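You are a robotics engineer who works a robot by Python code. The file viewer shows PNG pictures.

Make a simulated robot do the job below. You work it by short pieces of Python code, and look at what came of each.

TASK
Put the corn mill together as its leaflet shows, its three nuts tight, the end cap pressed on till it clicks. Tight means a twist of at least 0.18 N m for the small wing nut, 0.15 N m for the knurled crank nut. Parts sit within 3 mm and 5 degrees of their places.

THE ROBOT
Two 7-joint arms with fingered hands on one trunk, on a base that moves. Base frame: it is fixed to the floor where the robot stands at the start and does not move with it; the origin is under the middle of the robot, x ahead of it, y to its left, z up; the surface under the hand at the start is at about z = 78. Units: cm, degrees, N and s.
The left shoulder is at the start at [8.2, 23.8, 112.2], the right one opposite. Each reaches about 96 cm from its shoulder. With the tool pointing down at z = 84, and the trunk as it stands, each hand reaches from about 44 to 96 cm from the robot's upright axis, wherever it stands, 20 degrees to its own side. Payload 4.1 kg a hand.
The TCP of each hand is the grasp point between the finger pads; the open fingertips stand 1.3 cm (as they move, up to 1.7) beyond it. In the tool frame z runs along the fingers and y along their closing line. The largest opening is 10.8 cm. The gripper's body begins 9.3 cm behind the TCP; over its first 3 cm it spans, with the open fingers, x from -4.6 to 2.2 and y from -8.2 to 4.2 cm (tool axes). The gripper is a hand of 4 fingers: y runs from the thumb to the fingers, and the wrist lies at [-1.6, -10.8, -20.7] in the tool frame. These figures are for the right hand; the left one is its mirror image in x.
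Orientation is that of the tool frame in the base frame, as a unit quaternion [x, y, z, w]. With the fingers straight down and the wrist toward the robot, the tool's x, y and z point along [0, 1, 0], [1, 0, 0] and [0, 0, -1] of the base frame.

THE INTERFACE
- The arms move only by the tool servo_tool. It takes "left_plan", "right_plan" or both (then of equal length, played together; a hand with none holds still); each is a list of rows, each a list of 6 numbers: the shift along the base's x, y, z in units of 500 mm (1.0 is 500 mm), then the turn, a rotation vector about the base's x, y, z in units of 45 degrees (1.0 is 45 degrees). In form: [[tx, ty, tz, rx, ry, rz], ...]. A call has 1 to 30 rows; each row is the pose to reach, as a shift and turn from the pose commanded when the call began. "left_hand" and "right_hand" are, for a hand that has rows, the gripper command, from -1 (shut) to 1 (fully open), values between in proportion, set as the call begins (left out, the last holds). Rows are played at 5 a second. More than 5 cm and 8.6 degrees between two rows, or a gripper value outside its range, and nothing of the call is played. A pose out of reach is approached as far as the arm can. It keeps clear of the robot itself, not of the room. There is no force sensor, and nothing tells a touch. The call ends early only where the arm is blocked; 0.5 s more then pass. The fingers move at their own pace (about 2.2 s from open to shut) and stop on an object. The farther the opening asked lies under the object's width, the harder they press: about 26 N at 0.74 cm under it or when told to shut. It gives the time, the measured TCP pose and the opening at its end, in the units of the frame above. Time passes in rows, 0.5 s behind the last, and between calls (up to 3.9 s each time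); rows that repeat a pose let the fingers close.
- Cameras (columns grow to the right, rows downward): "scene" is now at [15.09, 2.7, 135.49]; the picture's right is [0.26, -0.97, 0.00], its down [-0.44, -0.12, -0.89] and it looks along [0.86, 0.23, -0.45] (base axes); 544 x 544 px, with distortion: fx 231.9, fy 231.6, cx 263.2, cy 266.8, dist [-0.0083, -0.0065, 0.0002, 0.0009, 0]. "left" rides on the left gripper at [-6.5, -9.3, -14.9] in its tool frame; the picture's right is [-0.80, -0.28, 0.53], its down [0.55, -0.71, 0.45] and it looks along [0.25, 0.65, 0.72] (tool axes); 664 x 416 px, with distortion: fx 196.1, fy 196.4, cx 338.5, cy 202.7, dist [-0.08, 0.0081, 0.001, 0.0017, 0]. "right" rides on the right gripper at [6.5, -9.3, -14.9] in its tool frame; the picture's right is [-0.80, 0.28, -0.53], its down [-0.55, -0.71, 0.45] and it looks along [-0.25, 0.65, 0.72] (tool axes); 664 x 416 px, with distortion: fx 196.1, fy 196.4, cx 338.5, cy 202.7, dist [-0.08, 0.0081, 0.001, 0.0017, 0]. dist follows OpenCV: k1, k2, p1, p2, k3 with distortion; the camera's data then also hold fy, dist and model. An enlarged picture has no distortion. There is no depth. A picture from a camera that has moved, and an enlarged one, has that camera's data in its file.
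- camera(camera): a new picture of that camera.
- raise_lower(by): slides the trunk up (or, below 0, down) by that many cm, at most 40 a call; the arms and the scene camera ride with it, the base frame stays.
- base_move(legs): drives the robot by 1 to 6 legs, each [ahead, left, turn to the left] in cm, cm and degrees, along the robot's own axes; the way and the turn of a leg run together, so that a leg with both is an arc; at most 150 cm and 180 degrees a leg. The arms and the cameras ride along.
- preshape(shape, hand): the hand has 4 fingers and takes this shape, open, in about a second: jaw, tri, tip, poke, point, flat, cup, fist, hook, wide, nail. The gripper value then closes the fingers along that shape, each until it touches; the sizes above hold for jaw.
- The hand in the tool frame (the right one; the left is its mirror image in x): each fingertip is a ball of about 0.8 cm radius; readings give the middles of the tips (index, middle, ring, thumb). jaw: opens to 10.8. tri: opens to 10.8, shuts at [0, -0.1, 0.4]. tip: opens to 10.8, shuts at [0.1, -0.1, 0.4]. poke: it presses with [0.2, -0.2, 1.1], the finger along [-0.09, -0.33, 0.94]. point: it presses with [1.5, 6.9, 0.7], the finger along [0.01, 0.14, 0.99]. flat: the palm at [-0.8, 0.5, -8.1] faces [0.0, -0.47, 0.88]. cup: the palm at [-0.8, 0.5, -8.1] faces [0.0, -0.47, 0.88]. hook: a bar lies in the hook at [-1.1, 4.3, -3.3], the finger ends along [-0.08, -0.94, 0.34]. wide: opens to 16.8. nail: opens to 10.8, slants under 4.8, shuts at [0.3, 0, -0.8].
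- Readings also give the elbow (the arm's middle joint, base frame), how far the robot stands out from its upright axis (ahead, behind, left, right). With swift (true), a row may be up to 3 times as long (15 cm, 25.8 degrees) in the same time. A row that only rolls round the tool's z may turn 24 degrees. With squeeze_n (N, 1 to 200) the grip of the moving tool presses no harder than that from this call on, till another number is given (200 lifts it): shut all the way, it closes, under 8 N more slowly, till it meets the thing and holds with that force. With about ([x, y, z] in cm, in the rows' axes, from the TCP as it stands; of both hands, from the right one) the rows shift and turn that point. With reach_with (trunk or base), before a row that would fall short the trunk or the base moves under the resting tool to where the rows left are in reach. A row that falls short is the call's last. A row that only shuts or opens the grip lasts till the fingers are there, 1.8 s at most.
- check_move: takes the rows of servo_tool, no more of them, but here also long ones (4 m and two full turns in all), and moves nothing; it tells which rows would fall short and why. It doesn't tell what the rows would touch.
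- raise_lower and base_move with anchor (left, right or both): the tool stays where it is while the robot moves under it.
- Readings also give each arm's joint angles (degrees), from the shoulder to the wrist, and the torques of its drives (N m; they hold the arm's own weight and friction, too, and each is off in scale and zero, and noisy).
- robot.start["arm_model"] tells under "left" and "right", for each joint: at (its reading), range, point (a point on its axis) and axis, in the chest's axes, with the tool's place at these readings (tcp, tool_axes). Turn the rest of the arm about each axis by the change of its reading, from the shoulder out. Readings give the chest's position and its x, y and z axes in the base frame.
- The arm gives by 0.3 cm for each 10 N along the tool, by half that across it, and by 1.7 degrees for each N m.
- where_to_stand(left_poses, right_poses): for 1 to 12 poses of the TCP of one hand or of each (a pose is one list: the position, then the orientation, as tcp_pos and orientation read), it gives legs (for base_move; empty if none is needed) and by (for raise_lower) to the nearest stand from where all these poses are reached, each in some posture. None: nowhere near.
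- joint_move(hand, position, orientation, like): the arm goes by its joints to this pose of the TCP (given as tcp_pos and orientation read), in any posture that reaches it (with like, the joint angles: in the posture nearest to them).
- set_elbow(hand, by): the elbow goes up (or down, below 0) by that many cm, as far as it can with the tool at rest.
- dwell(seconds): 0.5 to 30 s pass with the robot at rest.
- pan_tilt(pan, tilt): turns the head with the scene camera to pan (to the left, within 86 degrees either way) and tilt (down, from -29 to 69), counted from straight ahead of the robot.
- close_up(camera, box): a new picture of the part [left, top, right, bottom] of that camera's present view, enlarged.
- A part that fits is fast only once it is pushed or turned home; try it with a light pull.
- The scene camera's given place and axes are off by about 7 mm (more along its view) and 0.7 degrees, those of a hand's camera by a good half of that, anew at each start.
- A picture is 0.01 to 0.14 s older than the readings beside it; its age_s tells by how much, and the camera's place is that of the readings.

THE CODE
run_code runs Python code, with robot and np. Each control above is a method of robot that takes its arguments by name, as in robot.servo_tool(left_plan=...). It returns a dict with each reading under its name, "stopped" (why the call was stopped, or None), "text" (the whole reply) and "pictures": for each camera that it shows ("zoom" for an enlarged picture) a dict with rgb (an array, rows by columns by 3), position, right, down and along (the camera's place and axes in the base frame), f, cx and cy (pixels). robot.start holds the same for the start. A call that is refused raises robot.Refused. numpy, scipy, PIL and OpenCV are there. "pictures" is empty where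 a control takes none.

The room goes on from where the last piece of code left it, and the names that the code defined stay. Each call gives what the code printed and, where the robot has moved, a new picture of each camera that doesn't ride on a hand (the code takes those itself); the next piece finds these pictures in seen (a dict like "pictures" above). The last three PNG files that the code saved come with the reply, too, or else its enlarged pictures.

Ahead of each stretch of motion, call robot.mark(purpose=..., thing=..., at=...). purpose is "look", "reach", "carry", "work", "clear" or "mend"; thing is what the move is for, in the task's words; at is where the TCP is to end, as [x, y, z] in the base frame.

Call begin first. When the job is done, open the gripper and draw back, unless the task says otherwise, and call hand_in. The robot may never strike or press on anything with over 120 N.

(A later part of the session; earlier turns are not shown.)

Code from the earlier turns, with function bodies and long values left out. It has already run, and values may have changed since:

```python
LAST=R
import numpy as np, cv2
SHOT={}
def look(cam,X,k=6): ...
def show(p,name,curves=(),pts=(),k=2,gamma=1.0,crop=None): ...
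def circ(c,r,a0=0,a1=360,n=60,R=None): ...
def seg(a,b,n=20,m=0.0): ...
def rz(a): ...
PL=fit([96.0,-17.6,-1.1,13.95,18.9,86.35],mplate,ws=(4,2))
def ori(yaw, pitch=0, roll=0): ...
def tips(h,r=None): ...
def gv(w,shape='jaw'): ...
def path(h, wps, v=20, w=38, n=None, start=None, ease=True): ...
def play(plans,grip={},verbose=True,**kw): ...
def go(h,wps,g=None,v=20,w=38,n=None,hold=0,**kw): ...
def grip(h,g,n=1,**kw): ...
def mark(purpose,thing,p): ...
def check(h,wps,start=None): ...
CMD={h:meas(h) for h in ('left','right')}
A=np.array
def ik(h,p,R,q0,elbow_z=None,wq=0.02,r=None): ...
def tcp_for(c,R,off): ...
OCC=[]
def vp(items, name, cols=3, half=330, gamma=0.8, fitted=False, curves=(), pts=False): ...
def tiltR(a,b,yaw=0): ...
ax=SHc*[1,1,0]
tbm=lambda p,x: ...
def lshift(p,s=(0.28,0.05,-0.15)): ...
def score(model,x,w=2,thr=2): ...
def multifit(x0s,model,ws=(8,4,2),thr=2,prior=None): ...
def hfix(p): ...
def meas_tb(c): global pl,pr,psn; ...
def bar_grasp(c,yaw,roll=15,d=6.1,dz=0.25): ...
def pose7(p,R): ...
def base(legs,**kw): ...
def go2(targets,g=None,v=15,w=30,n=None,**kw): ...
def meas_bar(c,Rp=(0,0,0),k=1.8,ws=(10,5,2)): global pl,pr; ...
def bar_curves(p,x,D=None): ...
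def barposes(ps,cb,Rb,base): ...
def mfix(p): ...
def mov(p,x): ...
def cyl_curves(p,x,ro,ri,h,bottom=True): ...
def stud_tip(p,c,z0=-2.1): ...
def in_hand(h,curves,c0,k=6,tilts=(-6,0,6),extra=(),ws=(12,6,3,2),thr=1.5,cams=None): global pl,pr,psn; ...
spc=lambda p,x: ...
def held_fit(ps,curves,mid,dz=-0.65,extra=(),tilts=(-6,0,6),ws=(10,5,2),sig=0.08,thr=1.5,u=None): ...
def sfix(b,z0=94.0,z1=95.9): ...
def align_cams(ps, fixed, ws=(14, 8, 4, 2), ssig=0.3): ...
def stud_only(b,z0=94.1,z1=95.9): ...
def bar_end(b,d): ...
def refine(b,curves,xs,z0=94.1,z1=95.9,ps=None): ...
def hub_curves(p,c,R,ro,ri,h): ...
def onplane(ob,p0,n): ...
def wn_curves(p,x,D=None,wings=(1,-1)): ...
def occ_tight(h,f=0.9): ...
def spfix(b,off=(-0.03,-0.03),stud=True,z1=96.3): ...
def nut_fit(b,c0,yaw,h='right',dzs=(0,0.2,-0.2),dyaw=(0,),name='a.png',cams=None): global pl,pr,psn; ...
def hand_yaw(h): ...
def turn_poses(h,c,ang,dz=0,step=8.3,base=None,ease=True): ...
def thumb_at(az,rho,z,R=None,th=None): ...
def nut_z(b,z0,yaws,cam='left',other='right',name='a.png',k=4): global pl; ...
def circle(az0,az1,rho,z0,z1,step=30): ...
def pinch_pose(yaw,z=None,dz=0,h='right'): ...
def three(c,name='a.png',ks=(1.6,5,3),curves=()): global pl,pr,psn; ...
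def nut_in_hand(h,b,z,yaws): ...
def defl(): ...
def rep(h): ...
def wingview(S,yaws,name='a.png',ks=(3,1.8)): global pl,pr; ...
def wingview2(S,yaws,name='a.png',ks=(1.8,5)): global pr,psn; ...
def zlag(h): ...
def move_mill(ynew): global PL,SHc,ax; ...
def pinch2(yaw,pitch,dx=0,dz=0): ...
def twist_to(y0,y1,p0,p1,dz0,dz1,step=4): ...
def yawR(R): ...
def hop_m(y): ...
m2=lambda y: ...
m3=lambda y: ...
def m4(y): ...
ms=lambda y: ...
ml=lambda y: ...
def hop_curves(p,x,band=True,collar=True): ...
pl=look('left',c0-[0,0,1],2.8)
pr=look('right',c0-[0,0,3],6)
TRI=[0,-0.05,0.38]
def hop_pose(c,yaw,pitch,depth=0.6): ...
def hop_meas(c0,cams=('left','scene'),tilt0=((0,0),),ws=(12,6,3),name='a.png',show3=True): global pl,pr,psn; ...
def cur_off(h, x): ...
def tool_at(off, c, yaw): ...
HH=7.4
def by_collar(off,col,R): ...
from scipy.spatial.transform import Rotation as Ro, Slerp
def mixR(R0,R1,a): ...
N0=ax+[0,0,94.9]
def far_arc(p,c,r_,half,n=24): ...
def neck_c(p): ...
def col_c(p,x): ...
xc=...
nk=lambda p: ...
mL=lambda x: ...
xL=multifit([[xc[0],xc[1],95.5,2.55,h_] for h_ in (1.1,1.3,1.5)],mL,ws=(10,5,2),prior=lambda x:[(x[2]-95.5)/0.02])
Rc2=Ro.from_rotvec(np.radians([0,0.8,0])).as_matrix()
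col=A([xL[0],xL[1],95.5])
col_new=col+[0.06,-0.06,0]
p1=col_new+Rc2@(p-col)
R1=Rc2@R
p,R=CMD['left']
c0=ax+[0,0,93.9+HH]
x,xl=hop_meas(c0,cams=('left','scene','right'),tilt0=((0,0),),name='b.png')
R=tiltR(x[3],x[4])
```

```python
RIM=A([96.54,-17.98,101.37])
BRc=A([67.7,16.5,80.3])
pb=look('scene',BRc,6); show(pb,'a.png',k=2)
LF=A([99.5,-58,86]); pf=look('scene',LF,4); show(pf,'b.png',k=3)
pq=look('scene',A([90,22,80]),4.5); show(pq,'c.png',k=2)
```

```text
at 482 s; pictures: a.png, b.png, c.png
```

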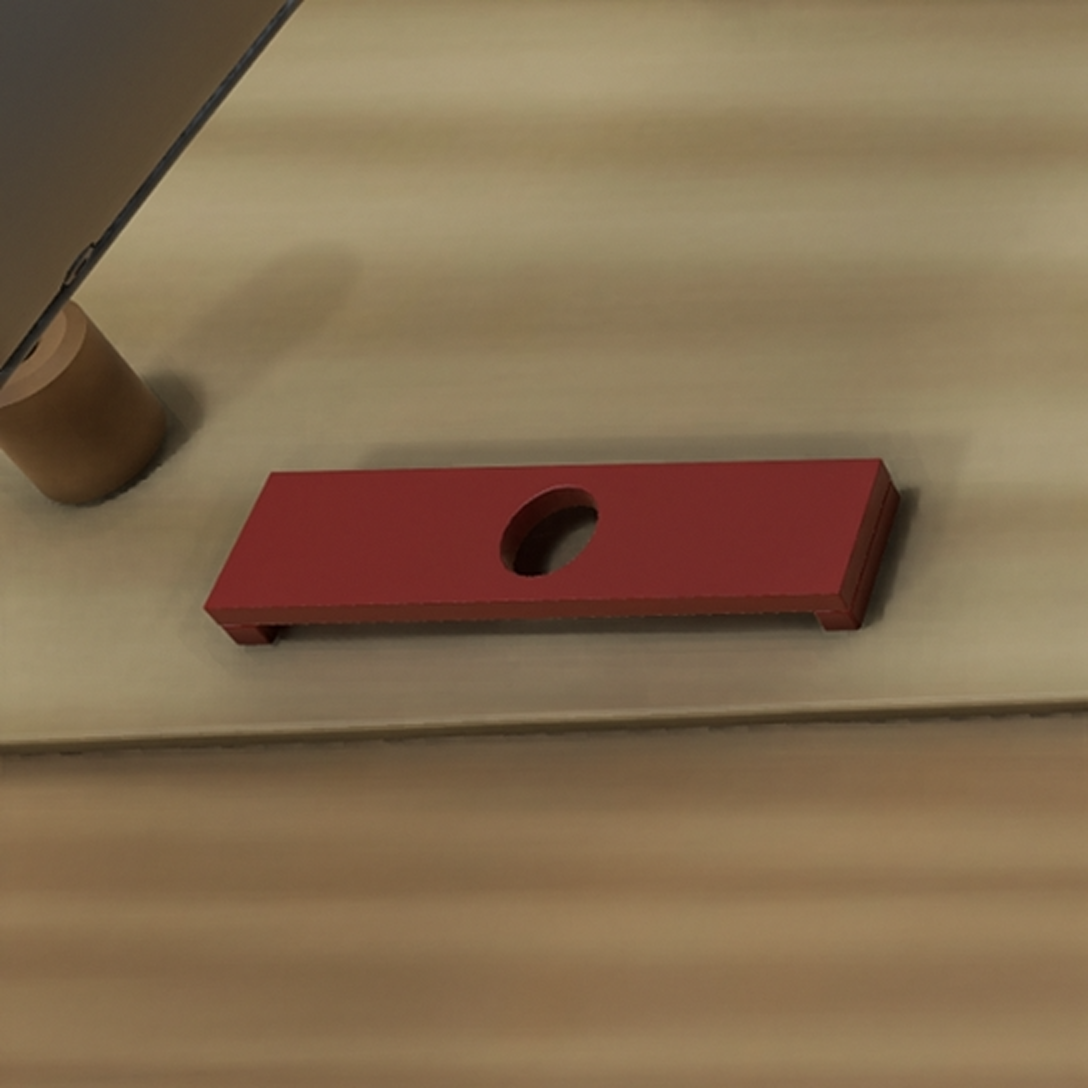

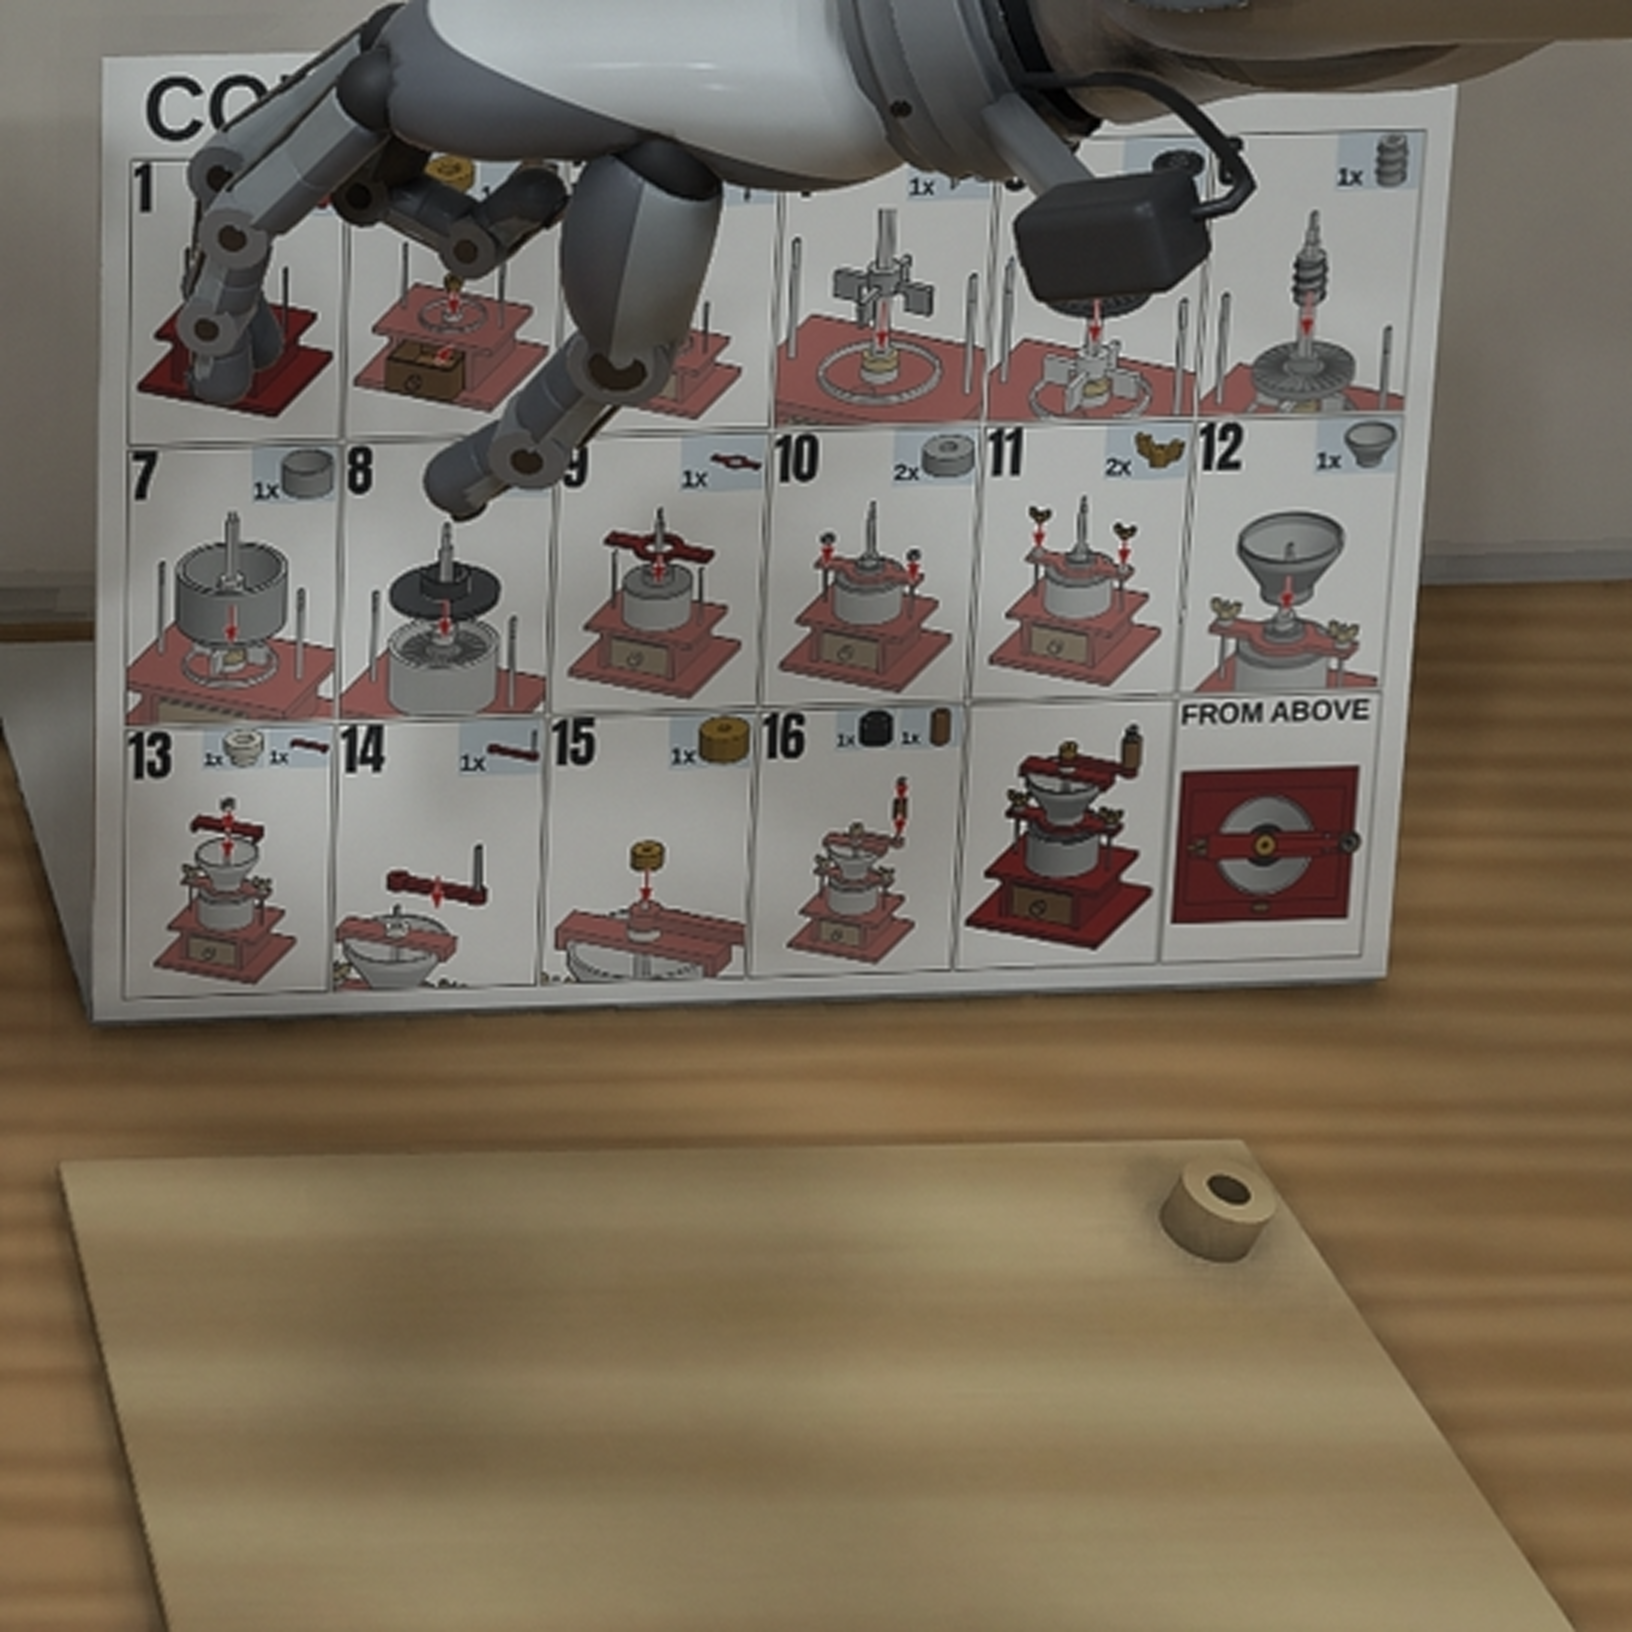

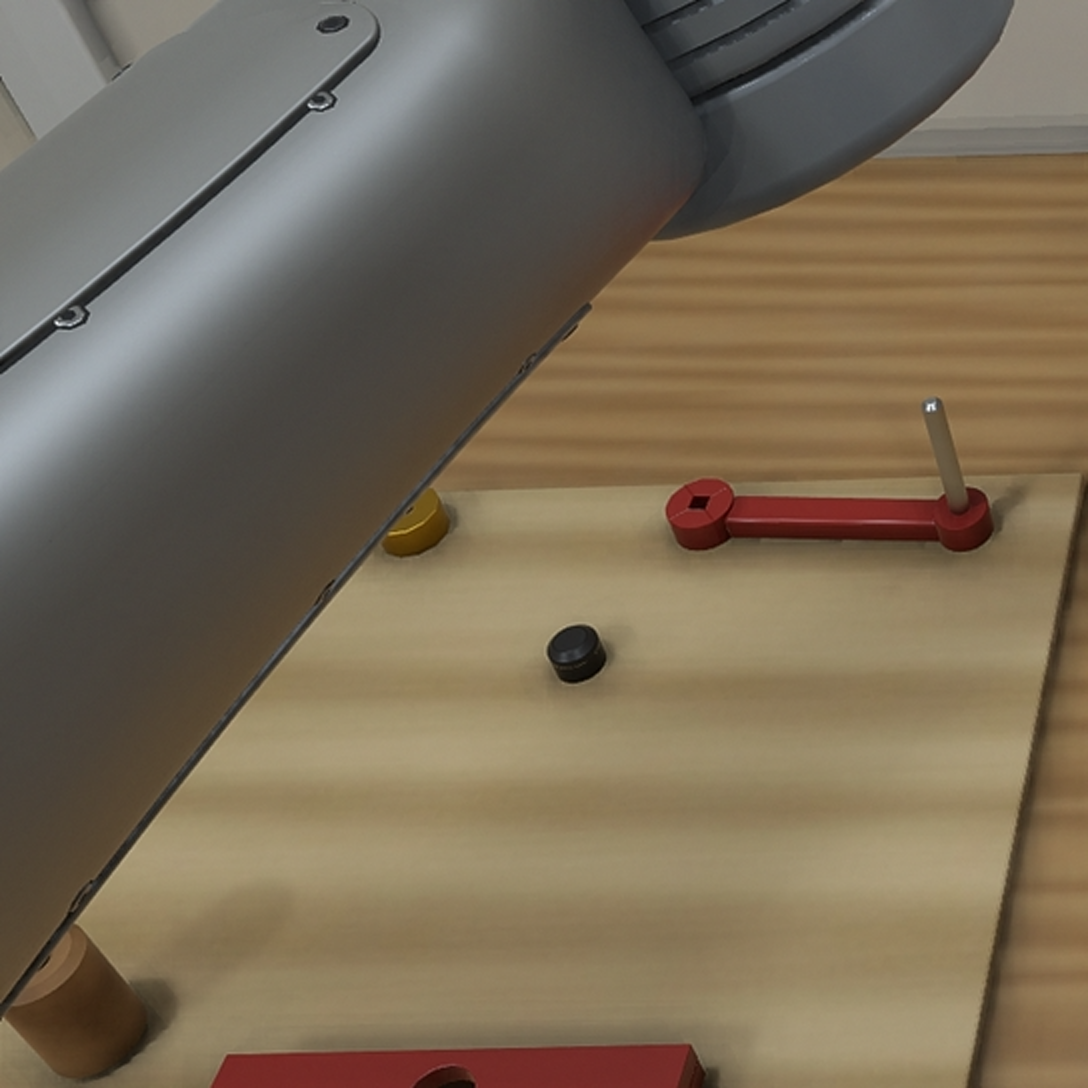

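```python
OCC.clear()
def br_curves(p,x,dims=None,full=True):
    # x: centre of top face, tilts, yaw ; dims: L,W,rh,T
    L,W,rh,T=dims if dims is not None else BRD
    c=A(x[:3]); R=tiltR(x[3],x[4])@rz(x[5]); f=lambda a,b,z=0:c+R@A([a,b,z])
    out=[seg(f(s*W/2,-L/2),f(s*W/2,L/2),40,m=.04) for s in (1,-1)]+[seg(f(-W/2,s*L/2),f(W/2,s*L/2),12,m=.1) for s in (1,-1)]+[circ(c,rh,R=R,n=24)]
    o,_=p.pose(); sg=np.sign((o-c)@R[:,0])
    if full: out.append(seg(f(sg*W/2,-L/2+1.1,-T),f(sg*W/2,L/2-1.1,-T),30))
    return out
mb=lambda y:[(pb,c) for c in br_curves(pb,[y[0],y[1],80.65,0,0,y[2]],y[3:7])]
yb=multifit([[67.7+d,16.45,a,14.3,3.1,1.03,0.8] for d in (-0.2,0,0.2) for a in (1,2)],mb,ws=(10,5,2))
BRD=yb[3:7]; BR=A([yb[0],yb[1],80.65]); BRyaw=yb[2]
f=lambda a,b,z=0:BR+rz(BRyaw)@A([a,b,z]); L,W,rh,T=BRD
ft=[seg(f(-W/2,s*b,-T),f(-W/2,s*b,-1.8),5) for s in (1,-1) for b in (6.25,L/2)]+[seg(f(-W/2,s*6.25,-1.8),f(-W/2,s*L/2,-1.8),5) for s in (1,-1)]
vp([(pb,BR,4.5)],'a.png',cols=1,half=800,curves=[c for _,c in mb(yb)]+ft)
Rb=ori(BRyaw,0,0)
gp=lambda dz:(tcp_for(BR+[0,0,-0.4+dz],Rb,TRI),Rb)
p,R=CMD['left']
w=[(p+[0,0.5,5.5],ori(-28,-14)),(A([90,-6,107]),ori(-15,-6)),(A([74,12,91]),ori(0,-3)),gp(3.2)]
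c=check('left',w+[gp(0)]); print(c['text'][:300])
q0=LAST['left_joint angles']
for p_,R_ in w+[gp(0)]:
    q,e1,e2,el=ik('left',p_,R_,q0); q0=q; print('   ',np.round(p_,1),np.round(q),round(e1,2),round(e2,1),np.round(el))
```

```text
fit [67.67 16.45  1.66 14.33  3.17  1.04  1.66] n 158 med px 0.15
5 rows: every row is in reach
left fingertips at the last pose, as now bent (base frame): [[59.0, 40.1, 80.2], [58.2, 41.8, 80.2], [55.0, 42.4, 86.6], [54.8, 39.5, 80.3]]
every row is in reach
left fingertips at the last pose, as now bent (base frame): [[59.0, 40.1, 80.2], [58.2, 41.8, 80.2], [55.0, 42.4, 86.6], [54.8, 39.5, 80.3]]
    [102.2 -20.6 109.2] [ 88.  17. -53.  53.  68. -83.  23.] 0.0 0.0 [ 71.   2. 123.]
    [ 90  -6 107] [ 63.  43. -43. 111.  56. -94.  52.] 0.0 0.0 [ 65.  23. 114.]
    [74 12 91] [ 18.  62. -32. 138.  33. -84.  62.] 0.0 0.0 [ 42.  38. 105.]
    [67.7 16.4 83.8] [ -4.  64. -29. 139.  17. -70.  61.] 0.0 0.0 [ 31.  40. 103.]
    [67.7 16.4 80.6] [ -5.  61. -31. 135.  13. -67.  60.] 0.0 0.0 [ 30.  39. 102.]
at 482 s; pictures: scene, a.png
```

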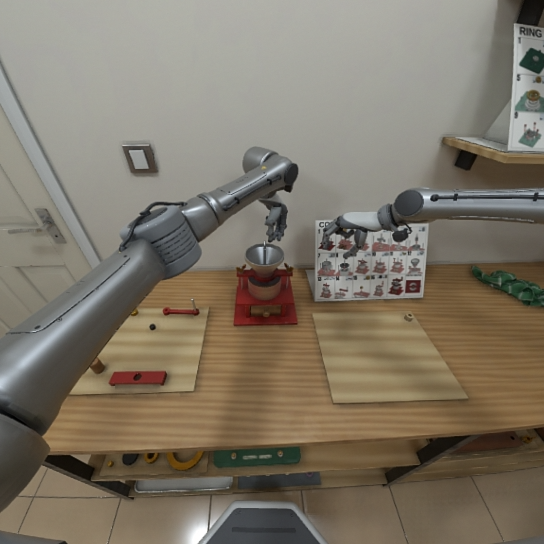

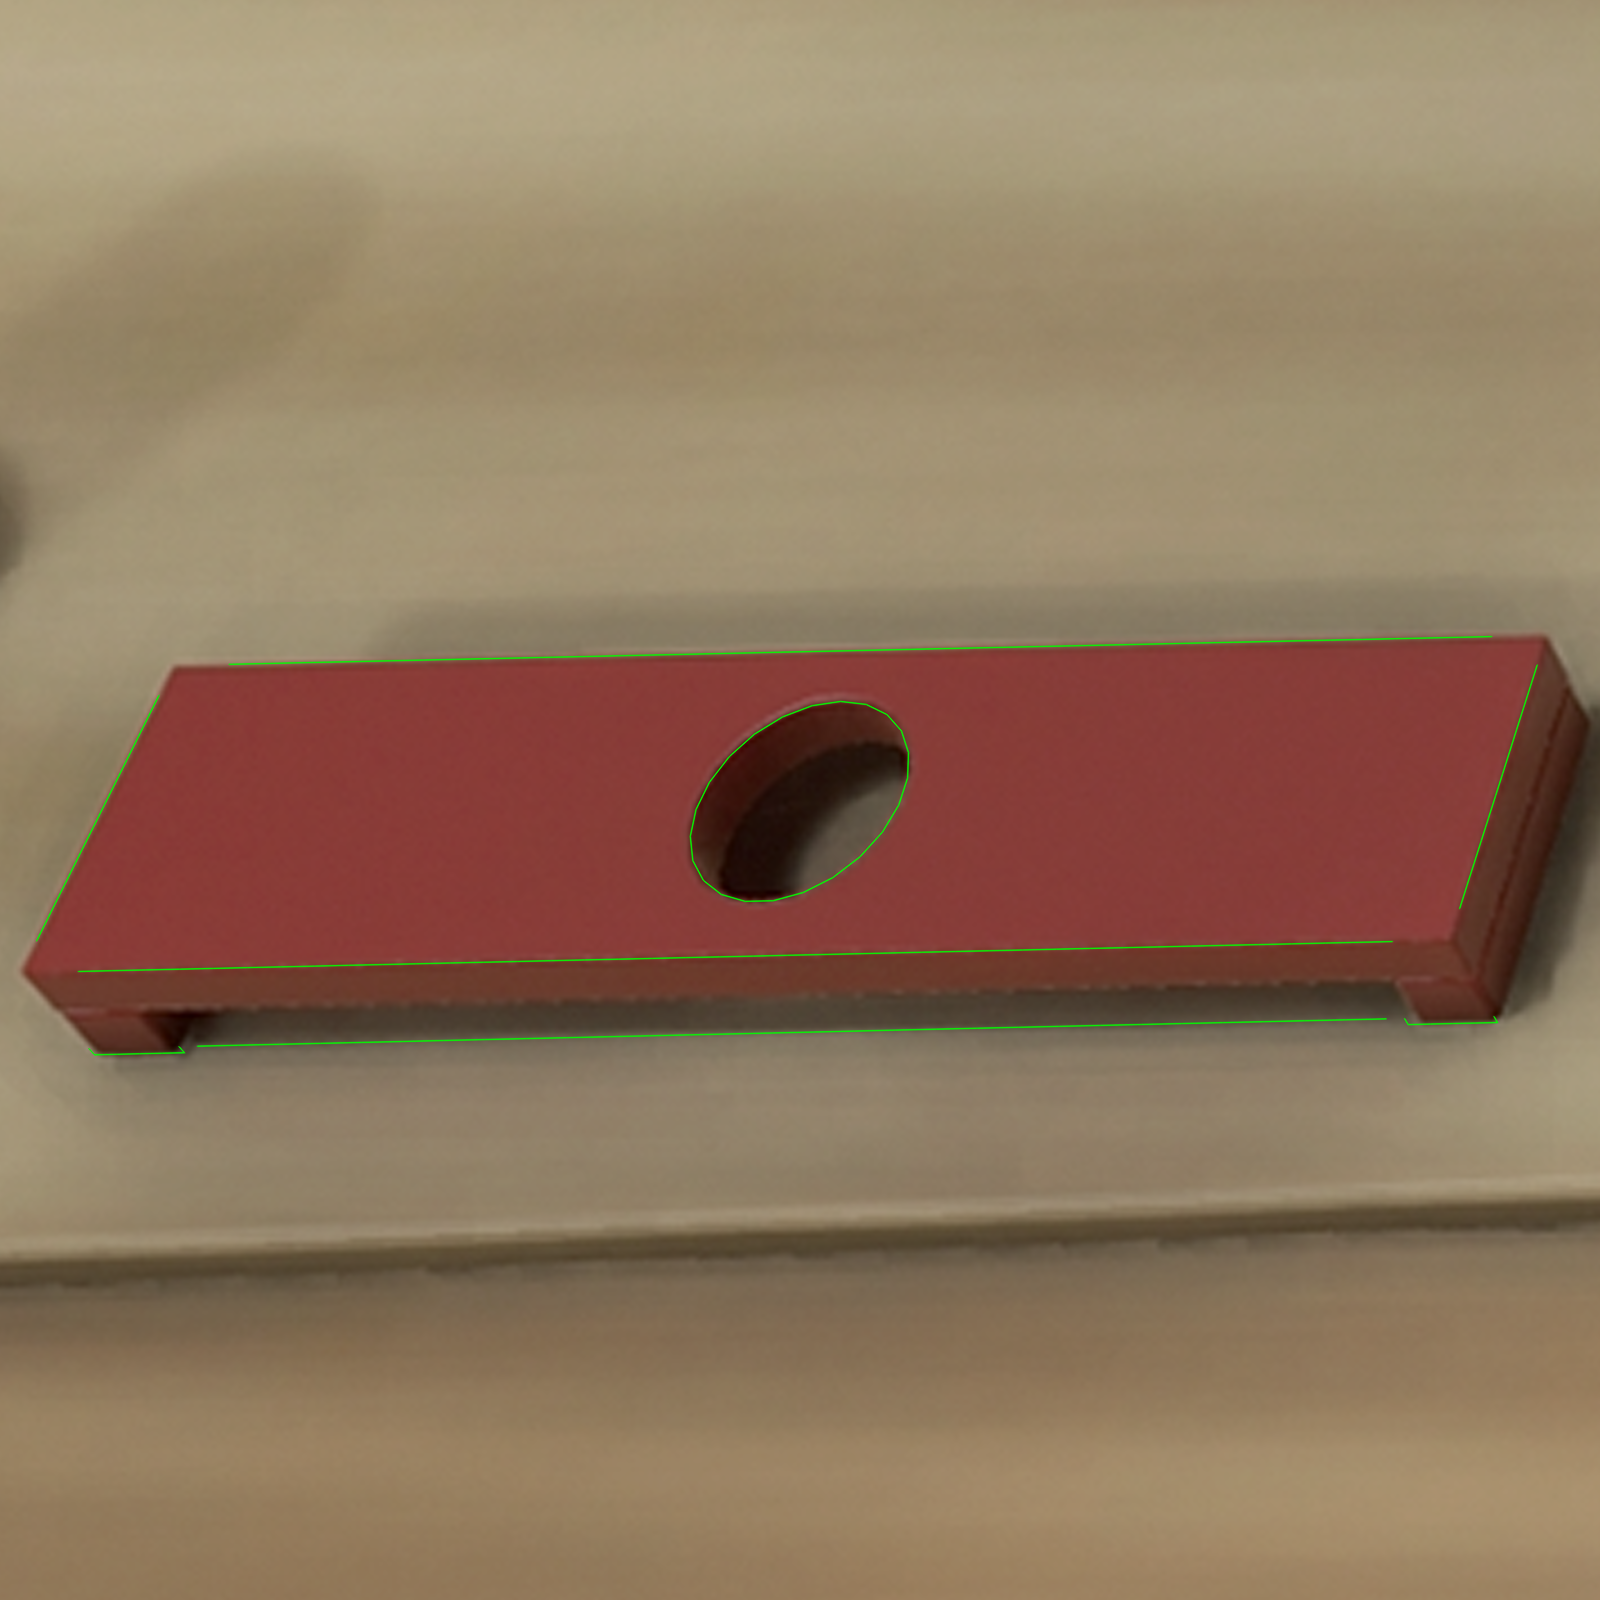

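```python
BRD=A([14.33,3.17,1.04,0.87])
mark('reach','bridge',gp(0)[0])
w[-1]=gp(2.6)
go('left',w,g=gv(5.2,'tri'),v=24)
pl=look('left',BR,2.4); occ_tight('left',1.0)
xb=multifit([[*(BR+d),0,0,BRyaw] for d in ([0,0,0],[0.2,0,0],[-0.2,0,0],[0,0.2,0],[0,-0.2,0])],lambda x:[(pl,c) for c in br_curves(pl,x)],ws=(10,5,2),prior=lambda x:[x[3]/0.3,x[4]/0.3])
vp([(pl,BR,1.8)],'a.png',cols=1,half=500,fitted=True)
print((tips('left')-xb[:3])@rz(xb[5]))
```

```text
left t487.0 tcp [67.7  16.59 83.14] err [-0.01  0.15 -0.09] rot err [0.09 0.07 0.15] w 5.06 q [3.4, 74.7, -43.3, 138.2, 12.7, -63.5, 74.9] stopped None
fit [67.65 16.54 80.77  0.01  0.39  1.66] n 106 med px 0.11
[[ 3.4  -0.96  1.92]
 [ 3.45  0.96  1.97]
 [-0.72  2.78  8.43]
 [-3.25  0.37  2.04]]
at 487 s; pictures: scene, a.png
```

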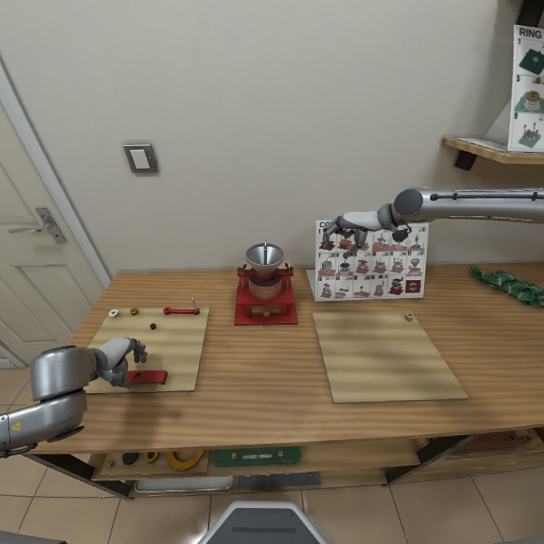

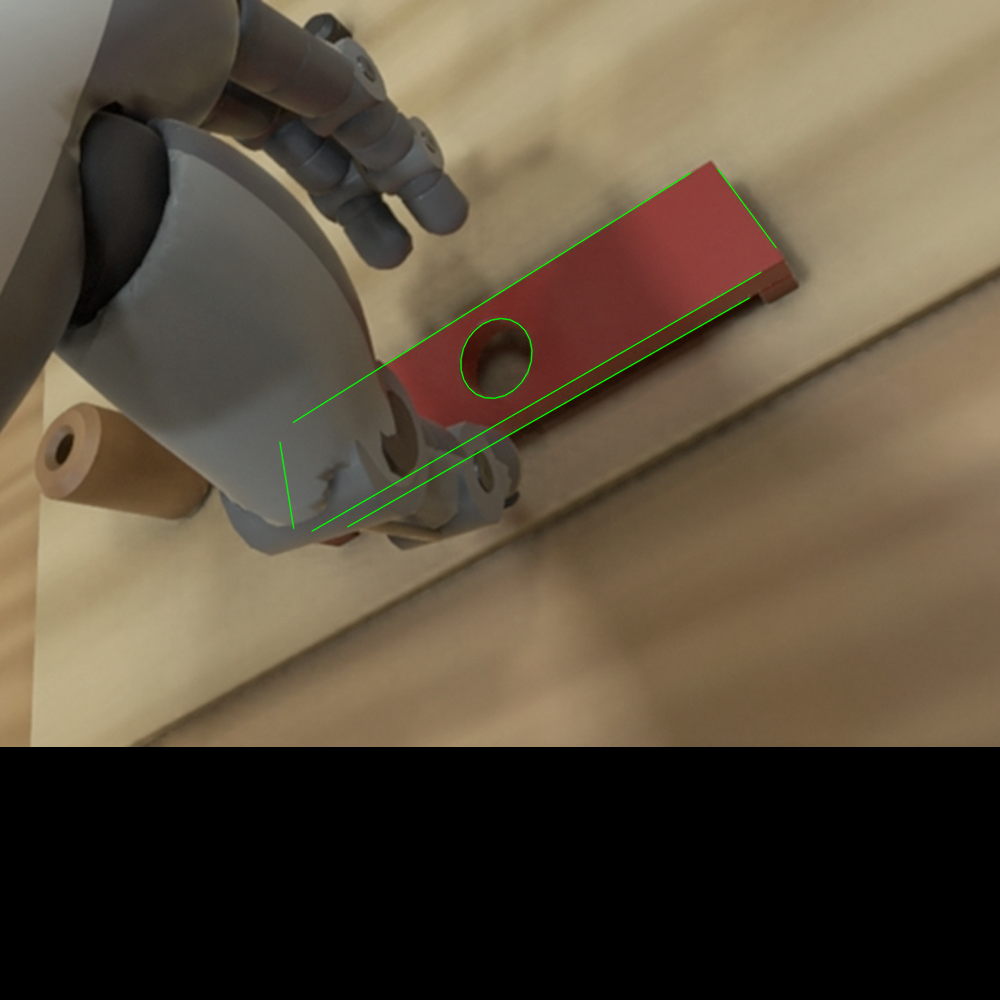

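```python
p,R=CMD['left']
pg=p+A([-0.07,-0.08,-2.42])
go('left',[(pg,R)],v=7)
grip('left',-1,squeeze_n=12); print(LAST['left_fingertips'],LAST['left_width'])
mark('carry','bridge',RIM+[0,0,0.9])
go('left',[(pg+[0.6,-0.3,3.5],R)],v=9); print(LAST['left_fingertips'],LAST['left_width'])
c0=xb[:3]+[0.6,-0.3,3.5]
pl=look('left',c0,2.4); psn=look('scene',c0,6); occ_tight('left',1.0)
xb2=multifit([[*(c0+d),0,0,BRyaw] for d in ([0,0,0],[0.2,0,0],[-0.2,0,0],[0,0,-0.2],[0,0,0.2])],lambda x:[(p,c) for p in (pl,) for c in br_curves(p,x)],ws=(10,5,2))
vp([(pl,c0,1.5),(psn,c0,2)],'a.png',half=450,curves=br_curves(pl,xb2))
print((tips('left')-xb2[:3])@(tiltR(xb2[3],xb2[4])@rz(xb2[5])))
```

```text
left t488.1 tcp [67.54 16.29 80.89] err [-0.11 -0.08  0.08] rot err [0.09 0.07 0.15] w 5.06 q [2.4, 71.8, -44.6, 135.4, 9.7, -62.4, 74.3] stopped None
left t489.6 tcp [67.55 16.32 80.86] err [-0.09 -0.05  0.05] rot err [0.09 0.07 0.15] w 2.88 q [2.4, 71.8, -44.6, 135.3, 9.6, -62.4, 74.3] stopped None
[[-0.89, 2.1, 0.41], [0.89, 2.14, 0.4], [2.7, -0.85, -6.14], [0.13, -2.31, 0.24]] 2.88
left t490.7 tcp [68.13 16.19 84.26] err [-0.11  0.12 -0.05] rot err [0.09 0.07 0.15] w 2.61 q [4.9, 74.6, -42.6, 139.3, 14.6, -65.5, 74.4] stopped None
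[[-1.0, 2.01, 0.48], [0.89, 2.14, 0.4], [2.72, -0.43, -7.08], [0.13, -2.31, 0.24]] 2.61
fit [68.15 16.18 84.22  1.06 -0.42  1.03] n 81 med px 0.15
[[ 2.   -0.97 -0.44]
 [ 2.11  0.92 -0.39]
 [-0.42  2.84  7.08]
 [-2.33  0.1  -0.18]]
at 491 s; pictures: scene, a.png
```

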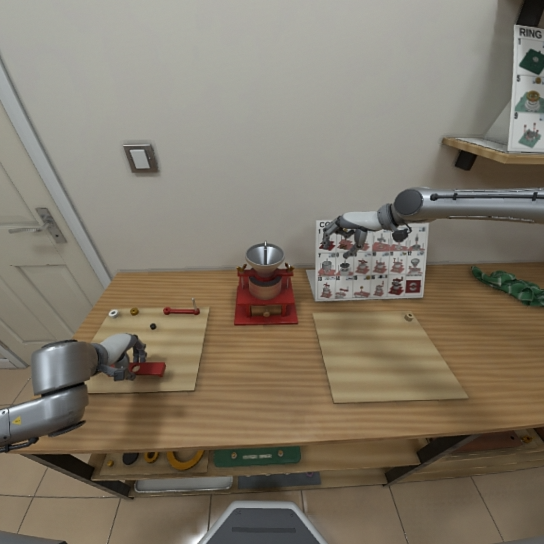

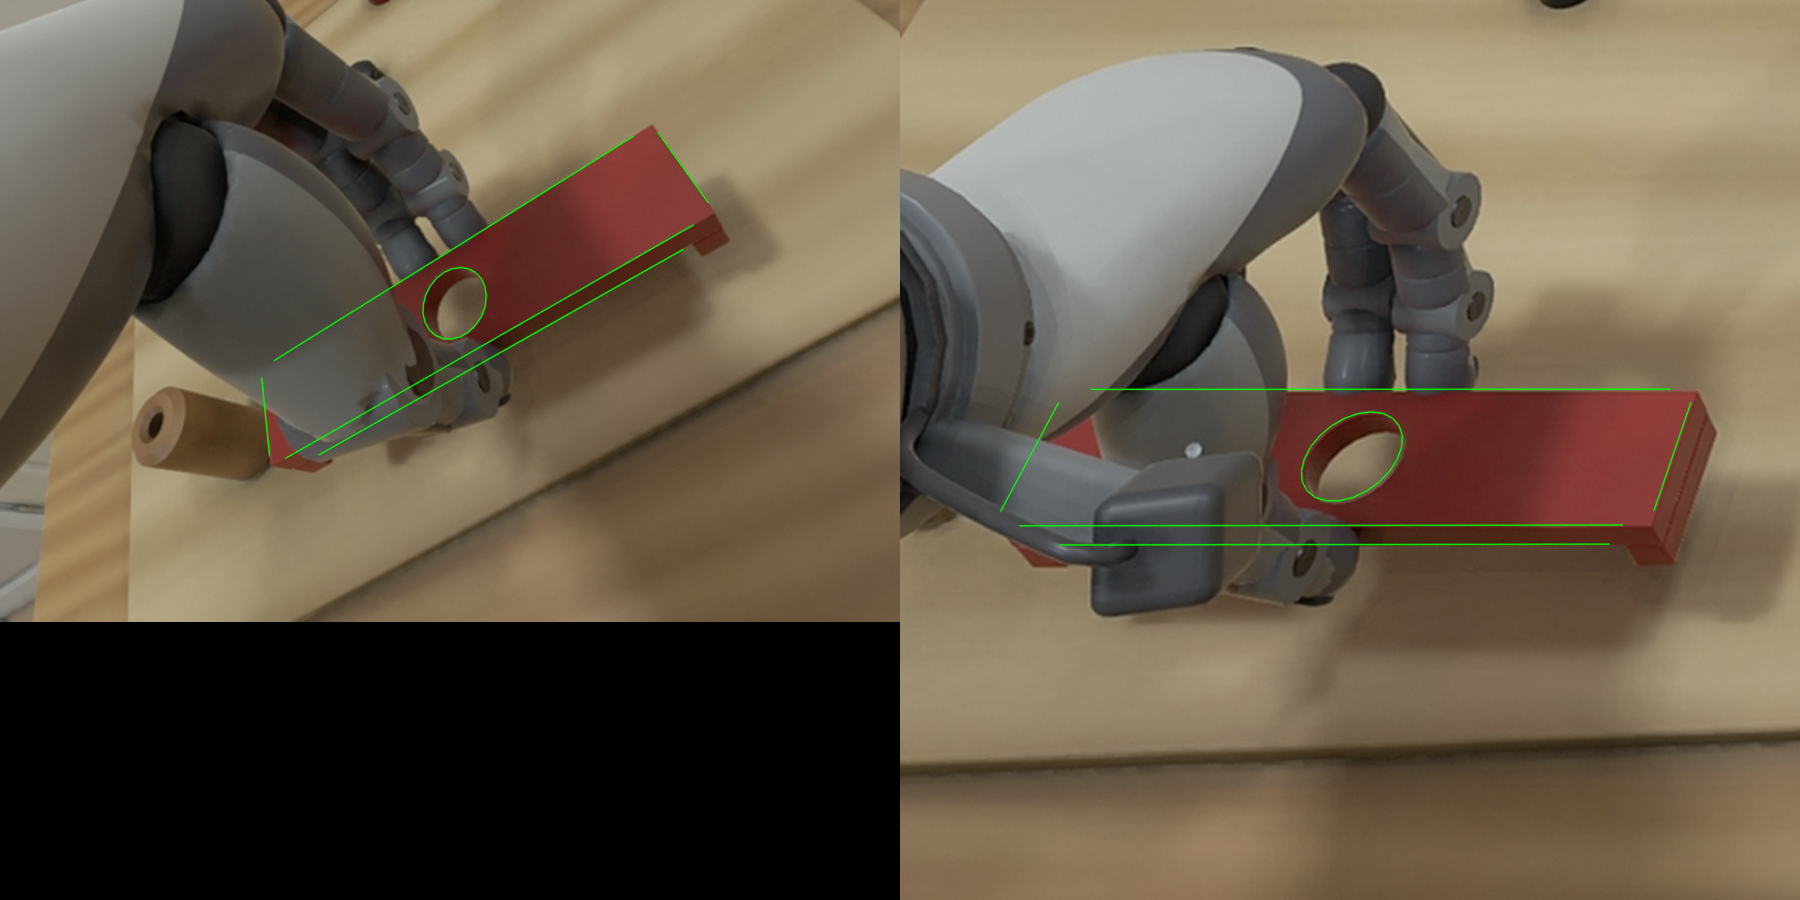

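```python
def cur_off6(h,x):
    p,R=CMD[h]; return (R.T@(A(x[:3])-p), R.T@tiltR(x[3],x[4])@rz(x[5]))
def tool6(off,c,Rp):
    o,Ro_=off; R=Rp@Ro_.T; return (A(c)-R@o,R)
OB=cur_off6('left',xb2)
YB=PL[2]
cB=A([96.45,-18.05,0])
w=[tool6(OB,[73,11,94],rz(1)),tool6(OB,[84,-5,106.5],rz(YB)),tool6(OB,[92,-15,109],rz(YB)),tool6(OB,cB+[0,0,107.9],rz(YB))]
c=check('left',w+[tool6(OB,cB+[0,0,102.2],rz(YB))]); print(c['text'][:100])
q0=LAST['left_joint angles']
for p_,R_ in w:
    q,e1,e2,el=ik('left',p_,R_,q0); q0=q; print('   ',np.round(p_,1),np.round(q),round(e1,2),round(e2,1),np.round(el))
if 'every row' in c['text']:
    go('left',w,v=20); print(LAST['left_fingertips'],LAST['left_width'])
    three(cB+[0,0,106.5],'a.png',ks=(1.0,2.0,1.2))
```

```text
5 rows: every row is in reach
left fingertips at the last pose, as now bent (base frame): [[98.6, 18.6, 101.9], [97.9, 20.4, 101.8], [94.8, 21.1, 109.3], [94.2, 17.8, 102.0]]
every row is in reach
left fingertips at the last pose, as now bent (base frame): [[98.6, 18.6, 101.
    [73.1 10.9 94.1] [ 25.  71. -42. 143.  33. -81.  74.] 0.0 0.0 [ 43.  41. 111.]
    [ 84.1  -5.1 106.6] [  61.   46.  -47.  126.   47. -104.   78.] 0.0 0.0 [ 63.  26. 113.]
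    [ 92.1 -15.1 109.1] [  73.   32.  -53.  103.   45. -100.   75.] 0.0 0.0 [ 69.  15. 116.]
    [ 96.5 -18.2 108. ] [ 76.  26. -55.  90.  44. -94.  71.] 0.0 0.0 [ 69.  11. 117.]
left t494.9 tcp [ 96.62 -18.12 107.93] err [ 0.08  0.04 -0.06] rot err [ 0.2  -0.18  0.09] w 2.66 q [78.1, 28.6, -58.2, 92.7, 46.5, -93.0, 74.2] stopped None
[[-1.0, 2.01, 0.48], [0.89, 2.14, 0.4], [2.72, -0.36, -7.01], [0.13, -2.31, 0.24]] 2.66
at 495 s; pictures: scene, a.png
```

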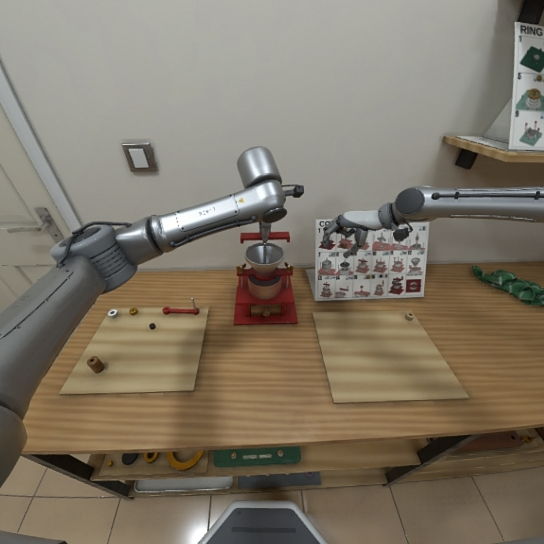

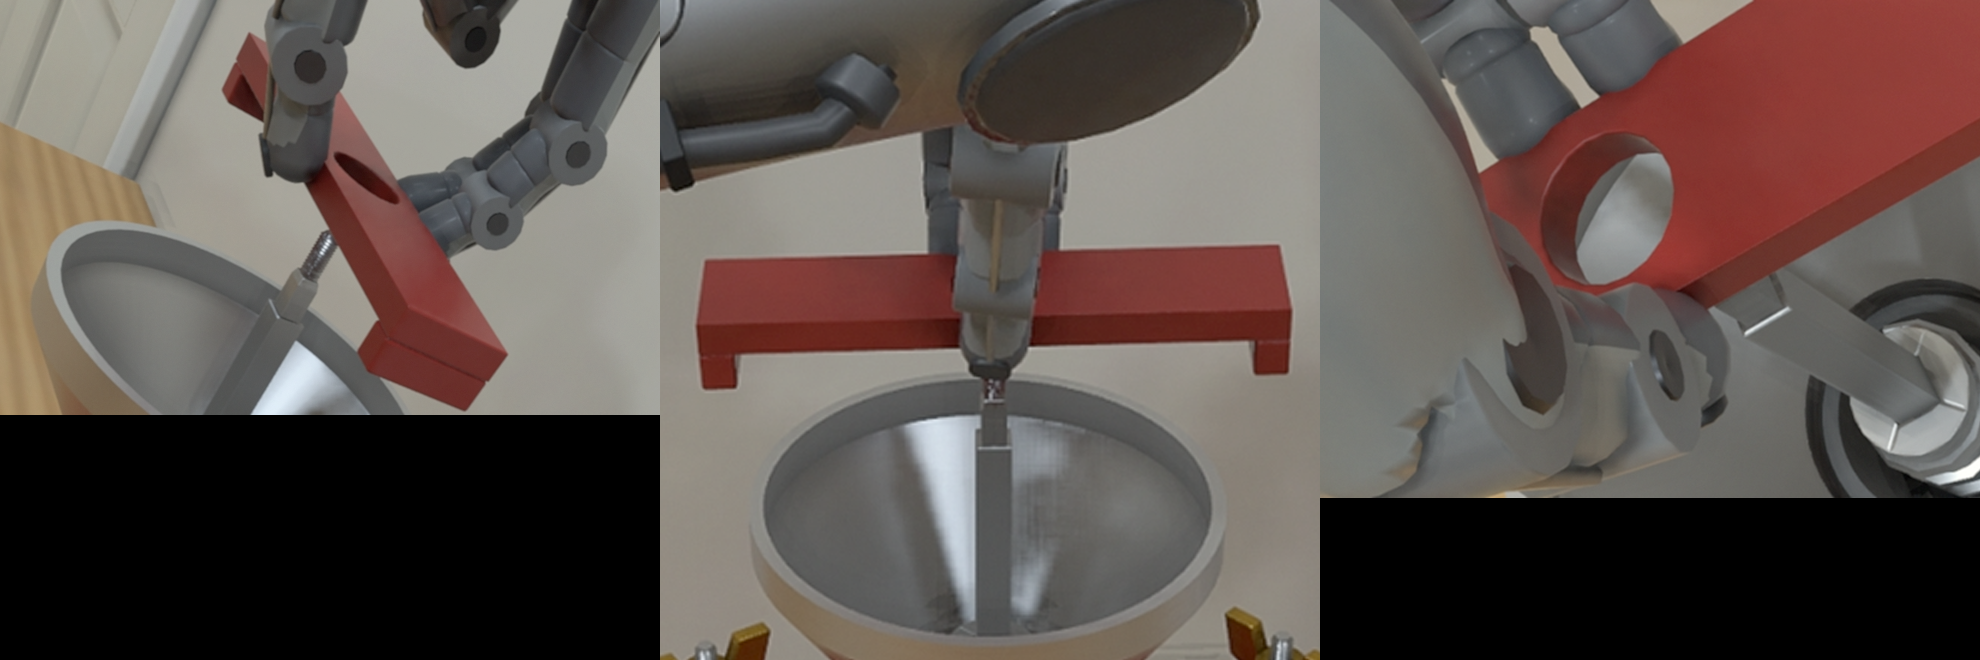

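```python
rimfix=lambda p:[circ(RIM,6.2,n=60),circ(RIM,5.82,n=60)]
def br_full(p,x):
    L,W,rh,T=BRD; out=br_curves(p,x)
    c=A(x[:3]); R=tiltR(x[3],x[4])@rz(x[5]); f=lambda a,b,z=0:c+R@A([a,b,z])
    out+=[seg(f(-W/2,s*L/2,-0.1),f(-W/2,s*L/2,-1.7),10) for s in (1,-1)]+[seg(f(-W/2,s*6.3,-1.8),f(-W/2,s*(L/2-.05),-1.8),6) for s in (1,-1)]
    o,_=p.pose()
    if (o-c)@R[:,1]<-8: out.append(seg(f(-W/2+.1,-L/2,-1.8),f(W/2-.1,-L/2,-1.8),12))
    return out
def br_meas(c0,yaw,name='a.png',occ=True):
    global pr,pl,psn
    cc=(A(c0)+RIM)/2
    pr=look('right',cc,2.2); psn=look('scene',cc,6); pl=look('left',cc,1.8)
    if occ: occ_tight('left',1.0)
    else: OCC.clear()
    ps=[pr,psn,pl]; align_cams(ps,rimfix,ws=(8,4,2))
    x=multifit([[*(A(c0)+d),0,0,yaw] for d in ([0,0,0],[0.15,0,0],[-0.15,0,0],[0,0.15,0],[0,-0.15,0])],lambda x:[(p,c) for p in ps for c in br_full(p,x)],ws=(8,4,2))
    vp([(pr,cc,1.4),(psn,cc,1.9),(pl,cc,1.1)],name,half=330,fitted=True)
    print('rel rim',x[:3]-RIM,x[3:]); return x
xb3=br_meas(cB+[0,0,107.9],YB)
```

```text
fit [-0.09 -0.14  0.02] n 108 med px 0.32
fit [-0.12 -0.01  0.1 ] n 119 med px 0.13
fit [ 0.    0.04 -0.02] n 66 med px 0.26
Traceback (most recent call last):
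  File "code240", line 19, in <module>
    xb3=br_meas(cB+[0,0,107.9],YB)
  File "code240", line 16, in br_meas
    x=multifit([[*(A(c0)+d),0,0,yaw] for d in ([0,0,0],[0.15,0,0],[-0.15,0,0],[0,0.15,0],[0,-0.15,0])],lambda x:[(p,c) for p in ps for c in br_full(p,x)],ws=(8,4,2))
  File "code121", line 12, in multifit
    x=fit(x0,model,ws=ws,thr=thr,verbose=False,prior=prior); s=score(model,x)
ValueError: operands could not be broadcast together with shapes (12,2) (40,2)
at 495 s; pictures: 1448_zoom.png, 1449_zoom.png, 1450_zoom.png
```

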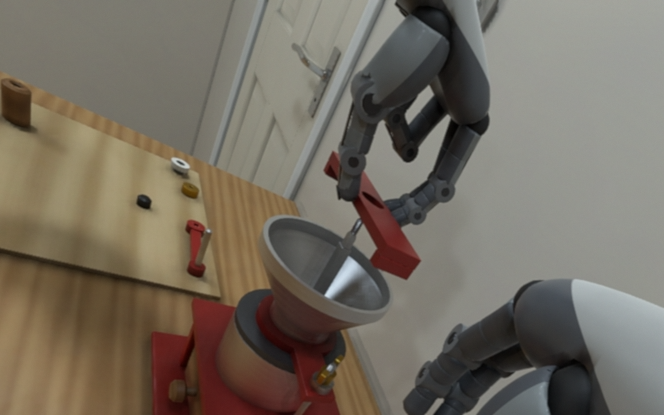

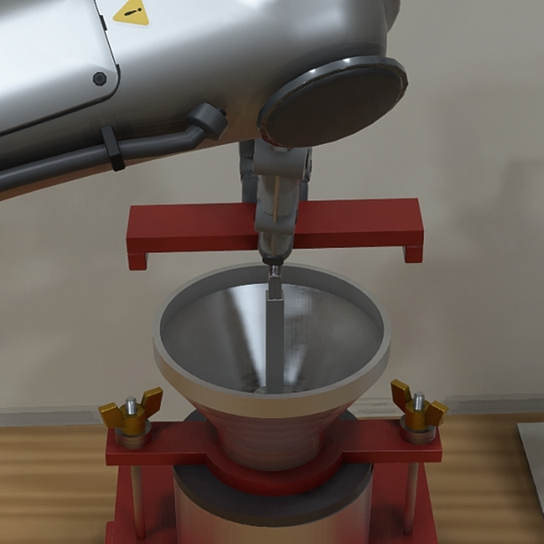

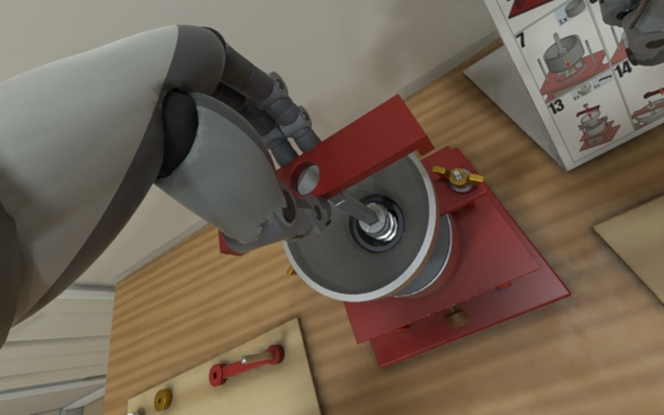

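```python
def br_full(p,x):
    L,W,rh,T=BRD; out=br_curves(p,x)
    c=A(x[:3]); R=tiltR(x[3],x[4])@rz(x[5]); f=lambda a,b,z=0:c+R@A([a,b,z])
    out+=[seg(f(-W/2,s*L/2,-0.1),f(-W/2,s*L/2,-1.7),10) for s in (1,-1)]+[seg(f(-W/2,s*6.3,-1.8),f(-W/2,s*(L/2-.05),-1.8),6) for s in (1,-1)]
    if p.cam=='right': out.append(seg(f(-W/2+.1,-L/2,-1.8),f(W/2-.1,-L/2,-1.8),12))
    return out
xb3=br_meas(cB+[0,0,107.9],YB)
```

```text
fit [-0.1  -0.16  0.04] n 107 med px 0.33
fit [-0.1   0.01  0.11] n 118 med px 0.14
fit [-0.    0.05 -0.03] n 66 med px 0.27
fit [ 96.54 -18.1  107.83  -1.33   0.62   0.96] n 381 med px 0.34
rel rim [-0.   -0.12  6.46] [-1.33  0.62  0.96]
at 495 s; pictures: a.png
```

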